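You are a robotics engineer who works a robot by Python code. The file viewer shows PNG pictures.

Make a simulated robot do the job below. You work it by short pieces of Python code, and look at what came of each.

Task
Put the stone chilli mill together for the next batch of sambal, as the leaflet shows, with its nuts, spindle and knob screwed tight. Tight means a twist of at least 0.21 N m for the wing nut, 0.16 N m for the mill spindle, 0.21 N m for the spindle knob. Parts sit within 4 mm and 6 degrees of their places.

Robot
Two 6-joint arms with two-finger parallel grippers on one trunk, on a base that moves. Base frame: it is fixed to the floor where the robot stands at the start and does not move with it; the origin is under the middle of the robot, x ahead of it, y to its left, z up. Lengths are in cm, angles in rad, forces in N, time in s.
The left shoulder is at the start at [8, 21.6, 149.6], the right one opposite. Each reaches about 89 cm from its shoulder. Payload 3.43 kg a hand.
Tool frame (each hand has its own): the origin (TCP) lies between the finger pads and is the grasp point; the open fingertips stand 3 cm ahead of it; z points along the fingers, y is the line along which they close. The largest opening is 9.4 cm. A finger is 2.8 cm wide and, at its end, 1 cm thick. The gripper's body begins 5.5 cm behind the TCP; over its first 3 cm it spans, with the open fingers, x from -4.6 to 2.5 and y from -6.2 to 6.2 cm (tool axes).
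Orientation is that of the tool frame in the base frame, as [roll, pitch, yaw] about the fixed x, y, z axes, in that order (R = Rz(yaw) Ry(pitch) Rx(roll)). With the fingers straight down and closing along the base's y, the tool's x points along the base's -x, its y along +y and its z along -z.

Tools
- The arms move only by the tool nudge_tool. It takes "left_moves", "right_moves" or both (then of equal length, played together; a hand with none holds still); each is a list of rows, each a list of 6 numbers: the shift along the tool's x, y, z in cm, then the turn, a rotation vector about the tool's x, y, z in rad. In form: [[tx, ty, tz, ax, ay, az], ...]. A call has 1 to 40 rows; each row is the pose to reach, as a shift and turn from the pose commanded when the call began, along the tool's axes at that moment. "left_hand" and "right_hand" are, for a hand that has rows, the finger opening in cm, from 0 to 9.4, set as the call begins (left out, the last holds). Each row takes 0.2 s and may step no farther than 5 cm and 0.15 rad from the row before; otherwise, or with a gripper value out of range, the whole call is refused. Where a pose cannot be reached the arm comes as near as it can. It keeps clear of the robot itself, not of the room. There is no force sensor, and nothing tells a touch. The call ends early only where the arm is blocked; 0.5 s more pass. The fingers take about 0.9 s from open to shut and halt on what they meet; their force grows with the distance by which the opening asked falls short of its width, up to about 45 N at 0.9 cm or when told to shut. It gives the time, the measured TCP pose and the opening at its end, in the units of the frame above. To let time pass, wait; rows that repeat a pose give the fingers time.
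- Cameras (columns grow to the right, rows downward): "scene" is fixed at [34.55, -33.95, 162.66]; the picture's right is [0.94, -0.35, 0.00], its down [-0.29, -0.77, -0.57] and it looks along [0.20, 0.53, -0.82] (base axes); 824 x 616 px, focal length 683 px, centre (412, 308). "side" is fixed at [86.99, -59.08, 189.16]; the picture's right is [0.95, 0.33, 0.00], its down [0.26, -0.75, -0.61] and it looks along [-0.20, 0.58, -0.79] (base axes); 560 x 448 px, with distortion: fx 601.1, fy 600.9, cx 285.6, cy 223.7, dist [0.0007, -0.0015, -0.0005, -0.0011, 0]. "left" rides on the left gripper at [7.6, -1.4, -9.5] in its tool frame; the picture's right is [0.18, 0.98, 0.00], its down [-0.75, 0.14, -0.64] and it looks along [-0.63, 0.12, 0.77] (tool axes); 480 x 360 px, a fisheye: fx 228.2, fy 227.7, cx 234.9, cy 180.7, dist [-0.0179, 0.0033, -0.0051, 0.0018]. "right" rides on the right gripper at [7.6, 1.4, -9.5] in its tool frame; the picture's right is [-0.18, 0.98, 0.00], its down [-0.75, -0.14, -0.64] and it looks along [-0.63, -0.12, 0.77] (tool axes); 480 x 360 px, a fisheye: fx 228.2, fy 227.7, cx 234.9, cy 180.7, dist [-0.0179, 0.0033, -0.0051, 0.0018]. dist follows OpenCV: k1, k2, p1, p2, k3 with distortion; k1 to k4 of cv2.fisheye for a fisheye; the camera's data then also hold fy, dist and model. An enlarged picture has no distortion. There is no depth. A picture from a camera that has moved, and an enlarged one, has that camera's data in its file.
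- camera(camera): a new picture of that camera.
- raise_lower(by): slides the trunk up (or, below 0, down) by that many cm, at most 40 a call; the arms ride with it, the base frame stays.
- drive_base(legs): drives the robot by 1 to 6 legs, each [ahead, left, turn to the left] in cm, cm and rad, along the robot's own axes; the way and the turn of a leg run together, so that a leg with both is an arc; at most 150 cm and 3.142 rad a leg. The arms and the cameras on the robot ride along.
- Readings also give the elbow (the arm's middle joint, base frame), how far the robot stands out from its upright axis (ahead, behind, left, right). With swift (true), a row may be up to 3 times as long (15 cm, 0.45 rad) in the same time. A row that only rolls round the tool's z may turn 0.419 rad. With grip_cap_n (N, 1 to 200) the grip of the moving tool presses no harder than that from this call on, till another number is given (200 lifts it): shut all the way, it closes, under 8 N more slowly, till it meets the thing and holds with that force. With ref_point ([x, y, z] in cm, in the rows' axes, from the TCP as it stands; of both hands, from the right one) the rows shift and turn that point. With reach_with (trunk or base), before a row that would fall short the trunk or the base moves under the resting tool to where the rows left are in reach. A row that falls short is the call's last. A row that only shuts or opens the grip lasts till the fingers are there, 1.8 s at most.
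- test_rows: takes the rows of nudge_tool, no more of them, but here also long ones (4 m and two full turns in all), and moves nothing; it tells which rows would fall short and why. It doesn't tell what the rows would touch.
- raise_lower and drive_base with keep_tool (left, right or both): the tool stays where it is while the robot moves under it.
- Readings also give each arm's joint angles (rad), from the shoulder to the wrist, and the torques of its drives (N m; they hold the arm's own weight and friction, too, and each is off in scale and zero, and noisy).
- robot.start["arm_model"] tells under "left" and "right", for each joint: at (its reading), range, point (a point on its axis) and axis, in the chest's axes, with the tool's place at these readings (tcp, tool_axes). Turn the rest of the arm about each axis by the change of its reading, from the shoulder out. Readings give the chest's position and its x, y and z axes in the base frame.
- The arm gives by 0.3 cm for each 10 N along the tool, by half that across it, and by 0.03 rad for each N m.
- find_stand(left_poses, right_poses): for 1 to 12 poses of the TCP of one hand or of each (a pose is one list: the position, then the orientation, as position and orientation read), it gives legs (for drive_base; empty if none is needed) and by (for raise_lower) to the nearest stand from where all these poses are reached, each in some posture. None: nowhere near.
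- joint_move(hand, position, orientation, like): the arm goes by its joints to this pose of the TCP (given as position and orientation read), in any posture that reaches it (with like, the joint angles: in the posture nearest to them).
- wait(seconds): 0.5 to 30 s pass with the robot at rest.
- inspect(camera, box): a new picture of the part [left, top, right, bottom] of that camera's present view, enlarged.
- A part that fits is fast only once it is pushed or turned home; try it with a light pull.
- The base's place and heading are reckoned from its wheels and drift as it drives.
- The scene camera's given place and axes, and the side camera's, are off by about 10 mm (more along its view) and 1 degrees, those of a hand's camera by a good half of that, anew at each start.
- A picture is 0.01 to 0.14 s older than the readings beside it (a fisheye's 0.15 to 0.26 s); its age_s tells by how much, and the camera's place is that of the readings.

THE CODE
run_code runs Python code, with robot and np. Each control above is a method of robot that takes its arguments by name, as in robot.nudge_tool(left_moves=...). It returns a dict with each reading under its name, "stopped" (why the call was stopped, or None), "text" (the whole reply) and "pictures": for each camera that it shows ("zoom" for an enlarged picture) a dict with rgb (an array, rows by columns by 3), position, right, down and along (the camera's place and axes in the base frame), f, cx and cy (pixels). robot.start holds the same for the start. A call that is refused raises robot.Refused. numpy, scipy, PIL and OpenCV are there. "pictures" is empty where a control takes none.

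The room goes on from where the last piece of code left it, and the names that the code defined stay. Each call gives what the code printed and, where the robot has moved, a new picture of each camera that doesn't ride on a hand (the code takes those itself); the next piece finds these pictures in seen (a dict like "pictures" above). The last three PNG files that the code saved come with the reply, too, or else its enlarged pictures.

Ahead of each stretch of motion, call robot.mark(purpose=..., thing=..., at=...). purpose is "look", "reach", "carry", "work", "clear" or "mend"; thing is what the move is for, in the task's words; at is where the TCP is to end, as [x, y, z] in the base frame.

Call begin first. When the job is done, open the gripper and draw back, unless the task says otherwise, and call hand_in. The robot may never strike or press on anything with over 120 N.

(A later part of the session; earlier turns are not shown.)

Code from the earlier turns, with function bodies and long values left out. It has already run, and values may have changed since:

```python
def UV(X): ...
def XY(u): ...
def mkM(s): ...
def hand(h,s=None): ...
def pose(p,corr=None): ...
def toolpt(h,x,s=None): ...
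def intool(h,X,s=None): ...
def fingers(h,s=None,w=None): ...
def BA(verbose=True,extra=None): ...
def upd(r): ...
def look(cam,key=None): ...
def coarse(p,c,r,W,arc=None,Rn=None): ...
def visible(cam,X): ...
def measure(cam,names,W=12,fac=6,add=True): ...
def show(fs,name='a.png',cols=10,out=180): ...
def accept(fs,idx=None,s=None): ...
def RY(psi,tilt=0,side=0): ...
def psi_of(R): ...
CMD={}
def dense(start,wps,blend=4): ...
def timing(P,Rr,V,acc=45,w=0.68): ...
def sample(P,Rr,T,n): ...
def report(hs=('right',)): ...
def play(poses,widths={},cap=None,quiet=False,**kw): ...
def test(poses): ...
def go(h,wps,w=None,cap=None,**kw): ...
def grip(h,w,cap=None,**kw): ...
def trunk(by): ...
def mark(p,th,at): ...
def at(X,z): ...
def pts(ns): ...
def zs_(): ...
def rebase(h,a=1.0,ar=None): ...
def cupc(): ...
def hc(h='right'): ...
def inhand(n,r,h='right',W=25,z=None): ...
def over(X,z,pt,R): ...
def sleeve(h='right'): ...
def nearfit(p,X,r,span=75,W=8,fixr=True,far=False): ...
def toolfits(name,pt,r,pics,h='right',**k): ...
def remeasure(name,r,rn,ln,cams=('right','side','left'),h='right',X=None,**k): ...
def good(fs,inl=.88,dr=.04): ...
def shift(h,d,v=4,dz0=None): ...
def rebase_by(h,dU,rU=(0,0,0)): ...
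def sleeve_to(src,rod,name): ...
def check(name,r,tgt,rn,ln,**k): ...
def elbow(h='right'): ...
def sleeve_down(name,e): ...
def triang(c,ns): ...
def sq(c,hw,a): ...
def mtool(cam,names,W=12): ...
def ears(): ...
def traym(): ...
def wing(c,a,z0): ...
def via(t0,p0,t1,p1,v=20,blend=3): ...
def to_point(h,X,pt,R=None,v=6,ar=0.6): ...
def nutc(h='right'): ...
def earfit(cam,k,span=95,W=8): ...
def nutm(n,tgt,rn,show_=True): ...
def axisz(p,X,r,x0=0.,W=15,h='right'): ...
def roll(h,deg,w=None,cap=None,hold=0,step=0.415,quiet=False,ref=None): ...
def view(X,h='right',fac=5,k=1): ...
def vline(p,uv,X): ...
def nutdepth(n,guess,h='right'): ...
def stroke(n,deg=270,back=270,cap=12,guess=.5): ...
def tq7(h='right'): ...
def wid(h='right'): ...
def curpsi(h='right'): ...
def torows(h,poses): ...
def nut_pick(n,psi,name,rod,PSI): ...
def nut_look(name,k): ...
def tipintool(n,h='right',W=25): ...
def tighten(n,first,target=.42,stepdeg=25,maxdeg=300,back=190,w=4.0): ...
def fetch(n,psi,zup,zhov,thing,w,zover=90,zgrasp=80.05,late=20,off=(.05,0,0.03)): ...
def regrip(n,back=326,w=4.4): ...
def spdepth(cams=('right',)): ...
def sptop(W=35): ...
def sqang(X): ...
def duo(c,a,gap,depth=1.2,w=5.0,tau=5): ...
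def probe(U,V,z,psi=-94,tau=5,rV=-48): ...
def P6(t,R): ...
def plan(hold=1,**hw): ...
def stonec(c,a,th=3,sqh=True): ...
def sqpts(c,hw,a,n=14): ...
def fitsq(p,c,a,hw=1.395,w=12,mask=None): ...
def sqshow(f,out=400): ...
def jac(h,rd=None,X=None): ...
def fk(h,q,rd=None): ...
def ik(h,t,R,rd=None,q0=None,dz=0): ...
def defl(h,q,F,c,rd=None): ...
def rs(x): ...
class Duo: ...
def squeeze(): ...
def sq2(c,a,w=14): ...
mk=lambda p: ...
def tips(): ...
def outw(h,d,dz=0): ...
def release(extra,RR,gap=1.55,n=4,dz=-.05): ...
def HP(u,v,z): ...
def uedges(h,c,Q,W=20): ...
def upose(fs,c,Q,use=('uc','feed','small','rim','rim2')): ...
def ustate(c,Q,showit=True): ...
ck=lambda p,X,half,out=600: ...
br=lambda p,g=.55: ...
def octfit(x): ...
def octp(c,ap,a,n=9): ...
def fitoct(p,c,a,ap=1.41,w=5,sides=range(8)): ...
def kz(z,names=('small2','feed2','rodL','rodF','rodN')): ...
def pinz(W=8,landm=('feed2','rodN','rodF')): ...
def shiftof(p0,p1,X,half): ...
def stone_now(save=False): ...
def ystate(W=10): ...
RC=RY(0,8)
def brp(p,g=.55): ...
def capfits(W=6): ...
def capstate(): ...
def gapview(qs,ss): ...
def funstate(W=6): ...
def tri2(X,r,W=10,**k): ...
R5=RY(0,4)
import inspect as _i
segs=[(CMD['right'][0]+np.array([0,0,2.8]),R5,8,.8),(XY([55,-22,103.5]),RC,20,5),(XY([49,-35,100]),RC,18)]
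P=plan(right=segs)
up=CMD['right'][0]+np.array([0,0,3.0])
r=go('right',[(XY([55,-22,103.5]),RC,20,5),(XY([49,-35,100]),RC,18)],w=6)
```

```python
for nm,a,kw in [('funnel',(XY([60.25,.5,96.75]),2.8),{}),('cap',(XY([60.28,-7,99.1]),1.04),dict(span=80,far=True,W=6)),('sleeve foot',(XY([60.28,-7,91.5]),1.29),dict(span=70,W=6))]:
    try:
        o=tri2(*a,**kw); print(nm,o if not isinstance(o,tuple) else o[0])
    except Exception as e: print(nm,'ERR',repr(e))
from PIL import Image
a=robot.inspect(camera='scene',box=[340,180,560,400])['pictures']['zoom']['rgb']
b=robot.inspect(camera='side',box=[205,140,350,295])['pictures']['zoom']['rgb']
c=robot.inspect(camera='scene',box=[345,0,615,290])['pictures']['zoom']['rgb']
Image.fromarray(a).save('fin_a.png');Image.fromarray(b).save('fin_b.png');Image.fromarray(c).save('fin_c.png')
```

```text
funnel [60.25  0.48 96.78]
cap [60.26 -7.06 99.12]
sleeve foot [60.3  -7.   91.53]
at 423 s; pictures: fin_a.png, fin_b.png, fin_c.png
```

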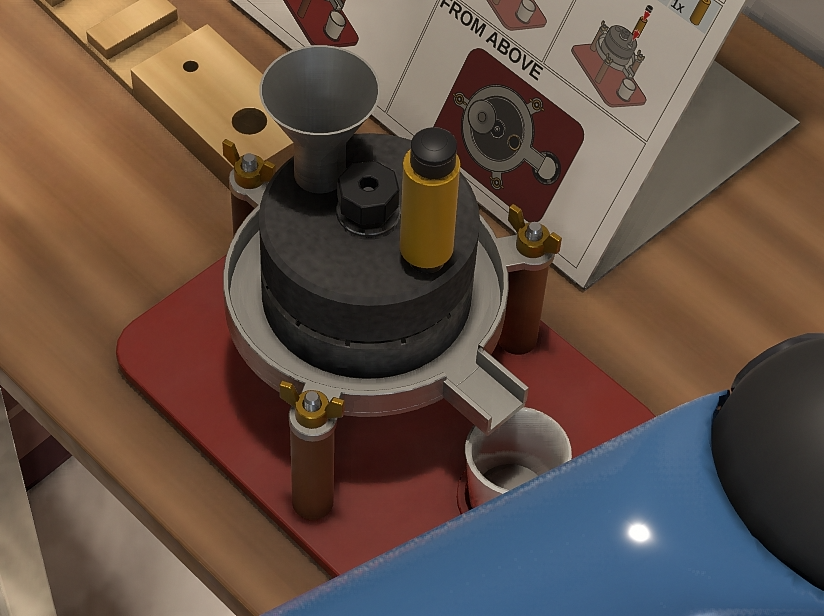

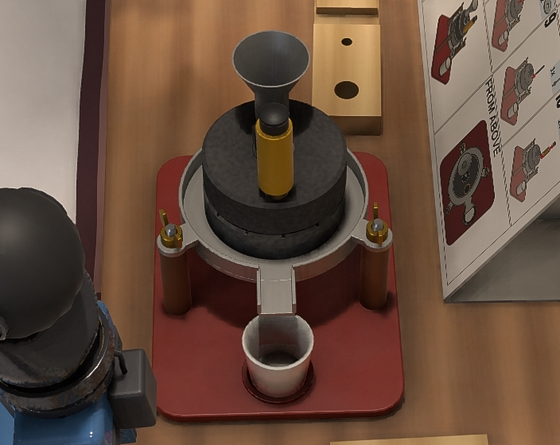

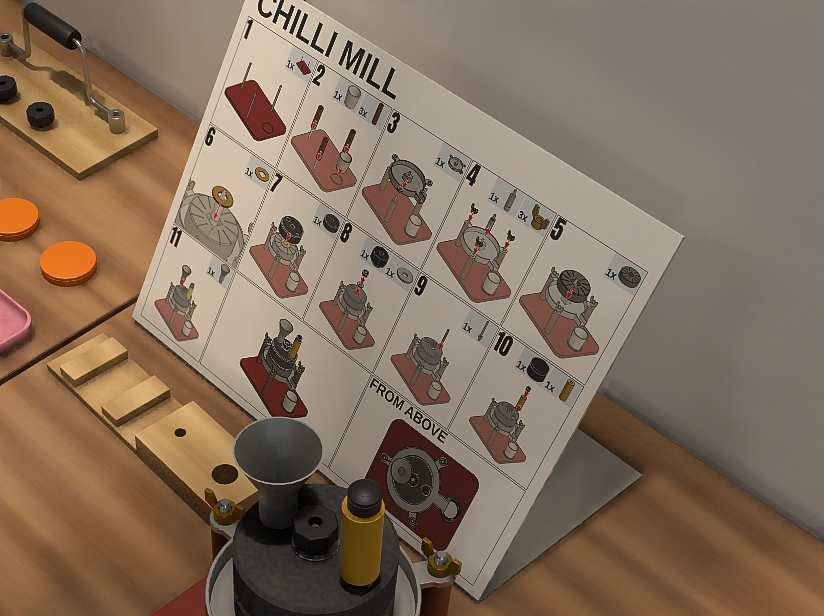

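Request:
hand_in()

```text
Handed in.
```

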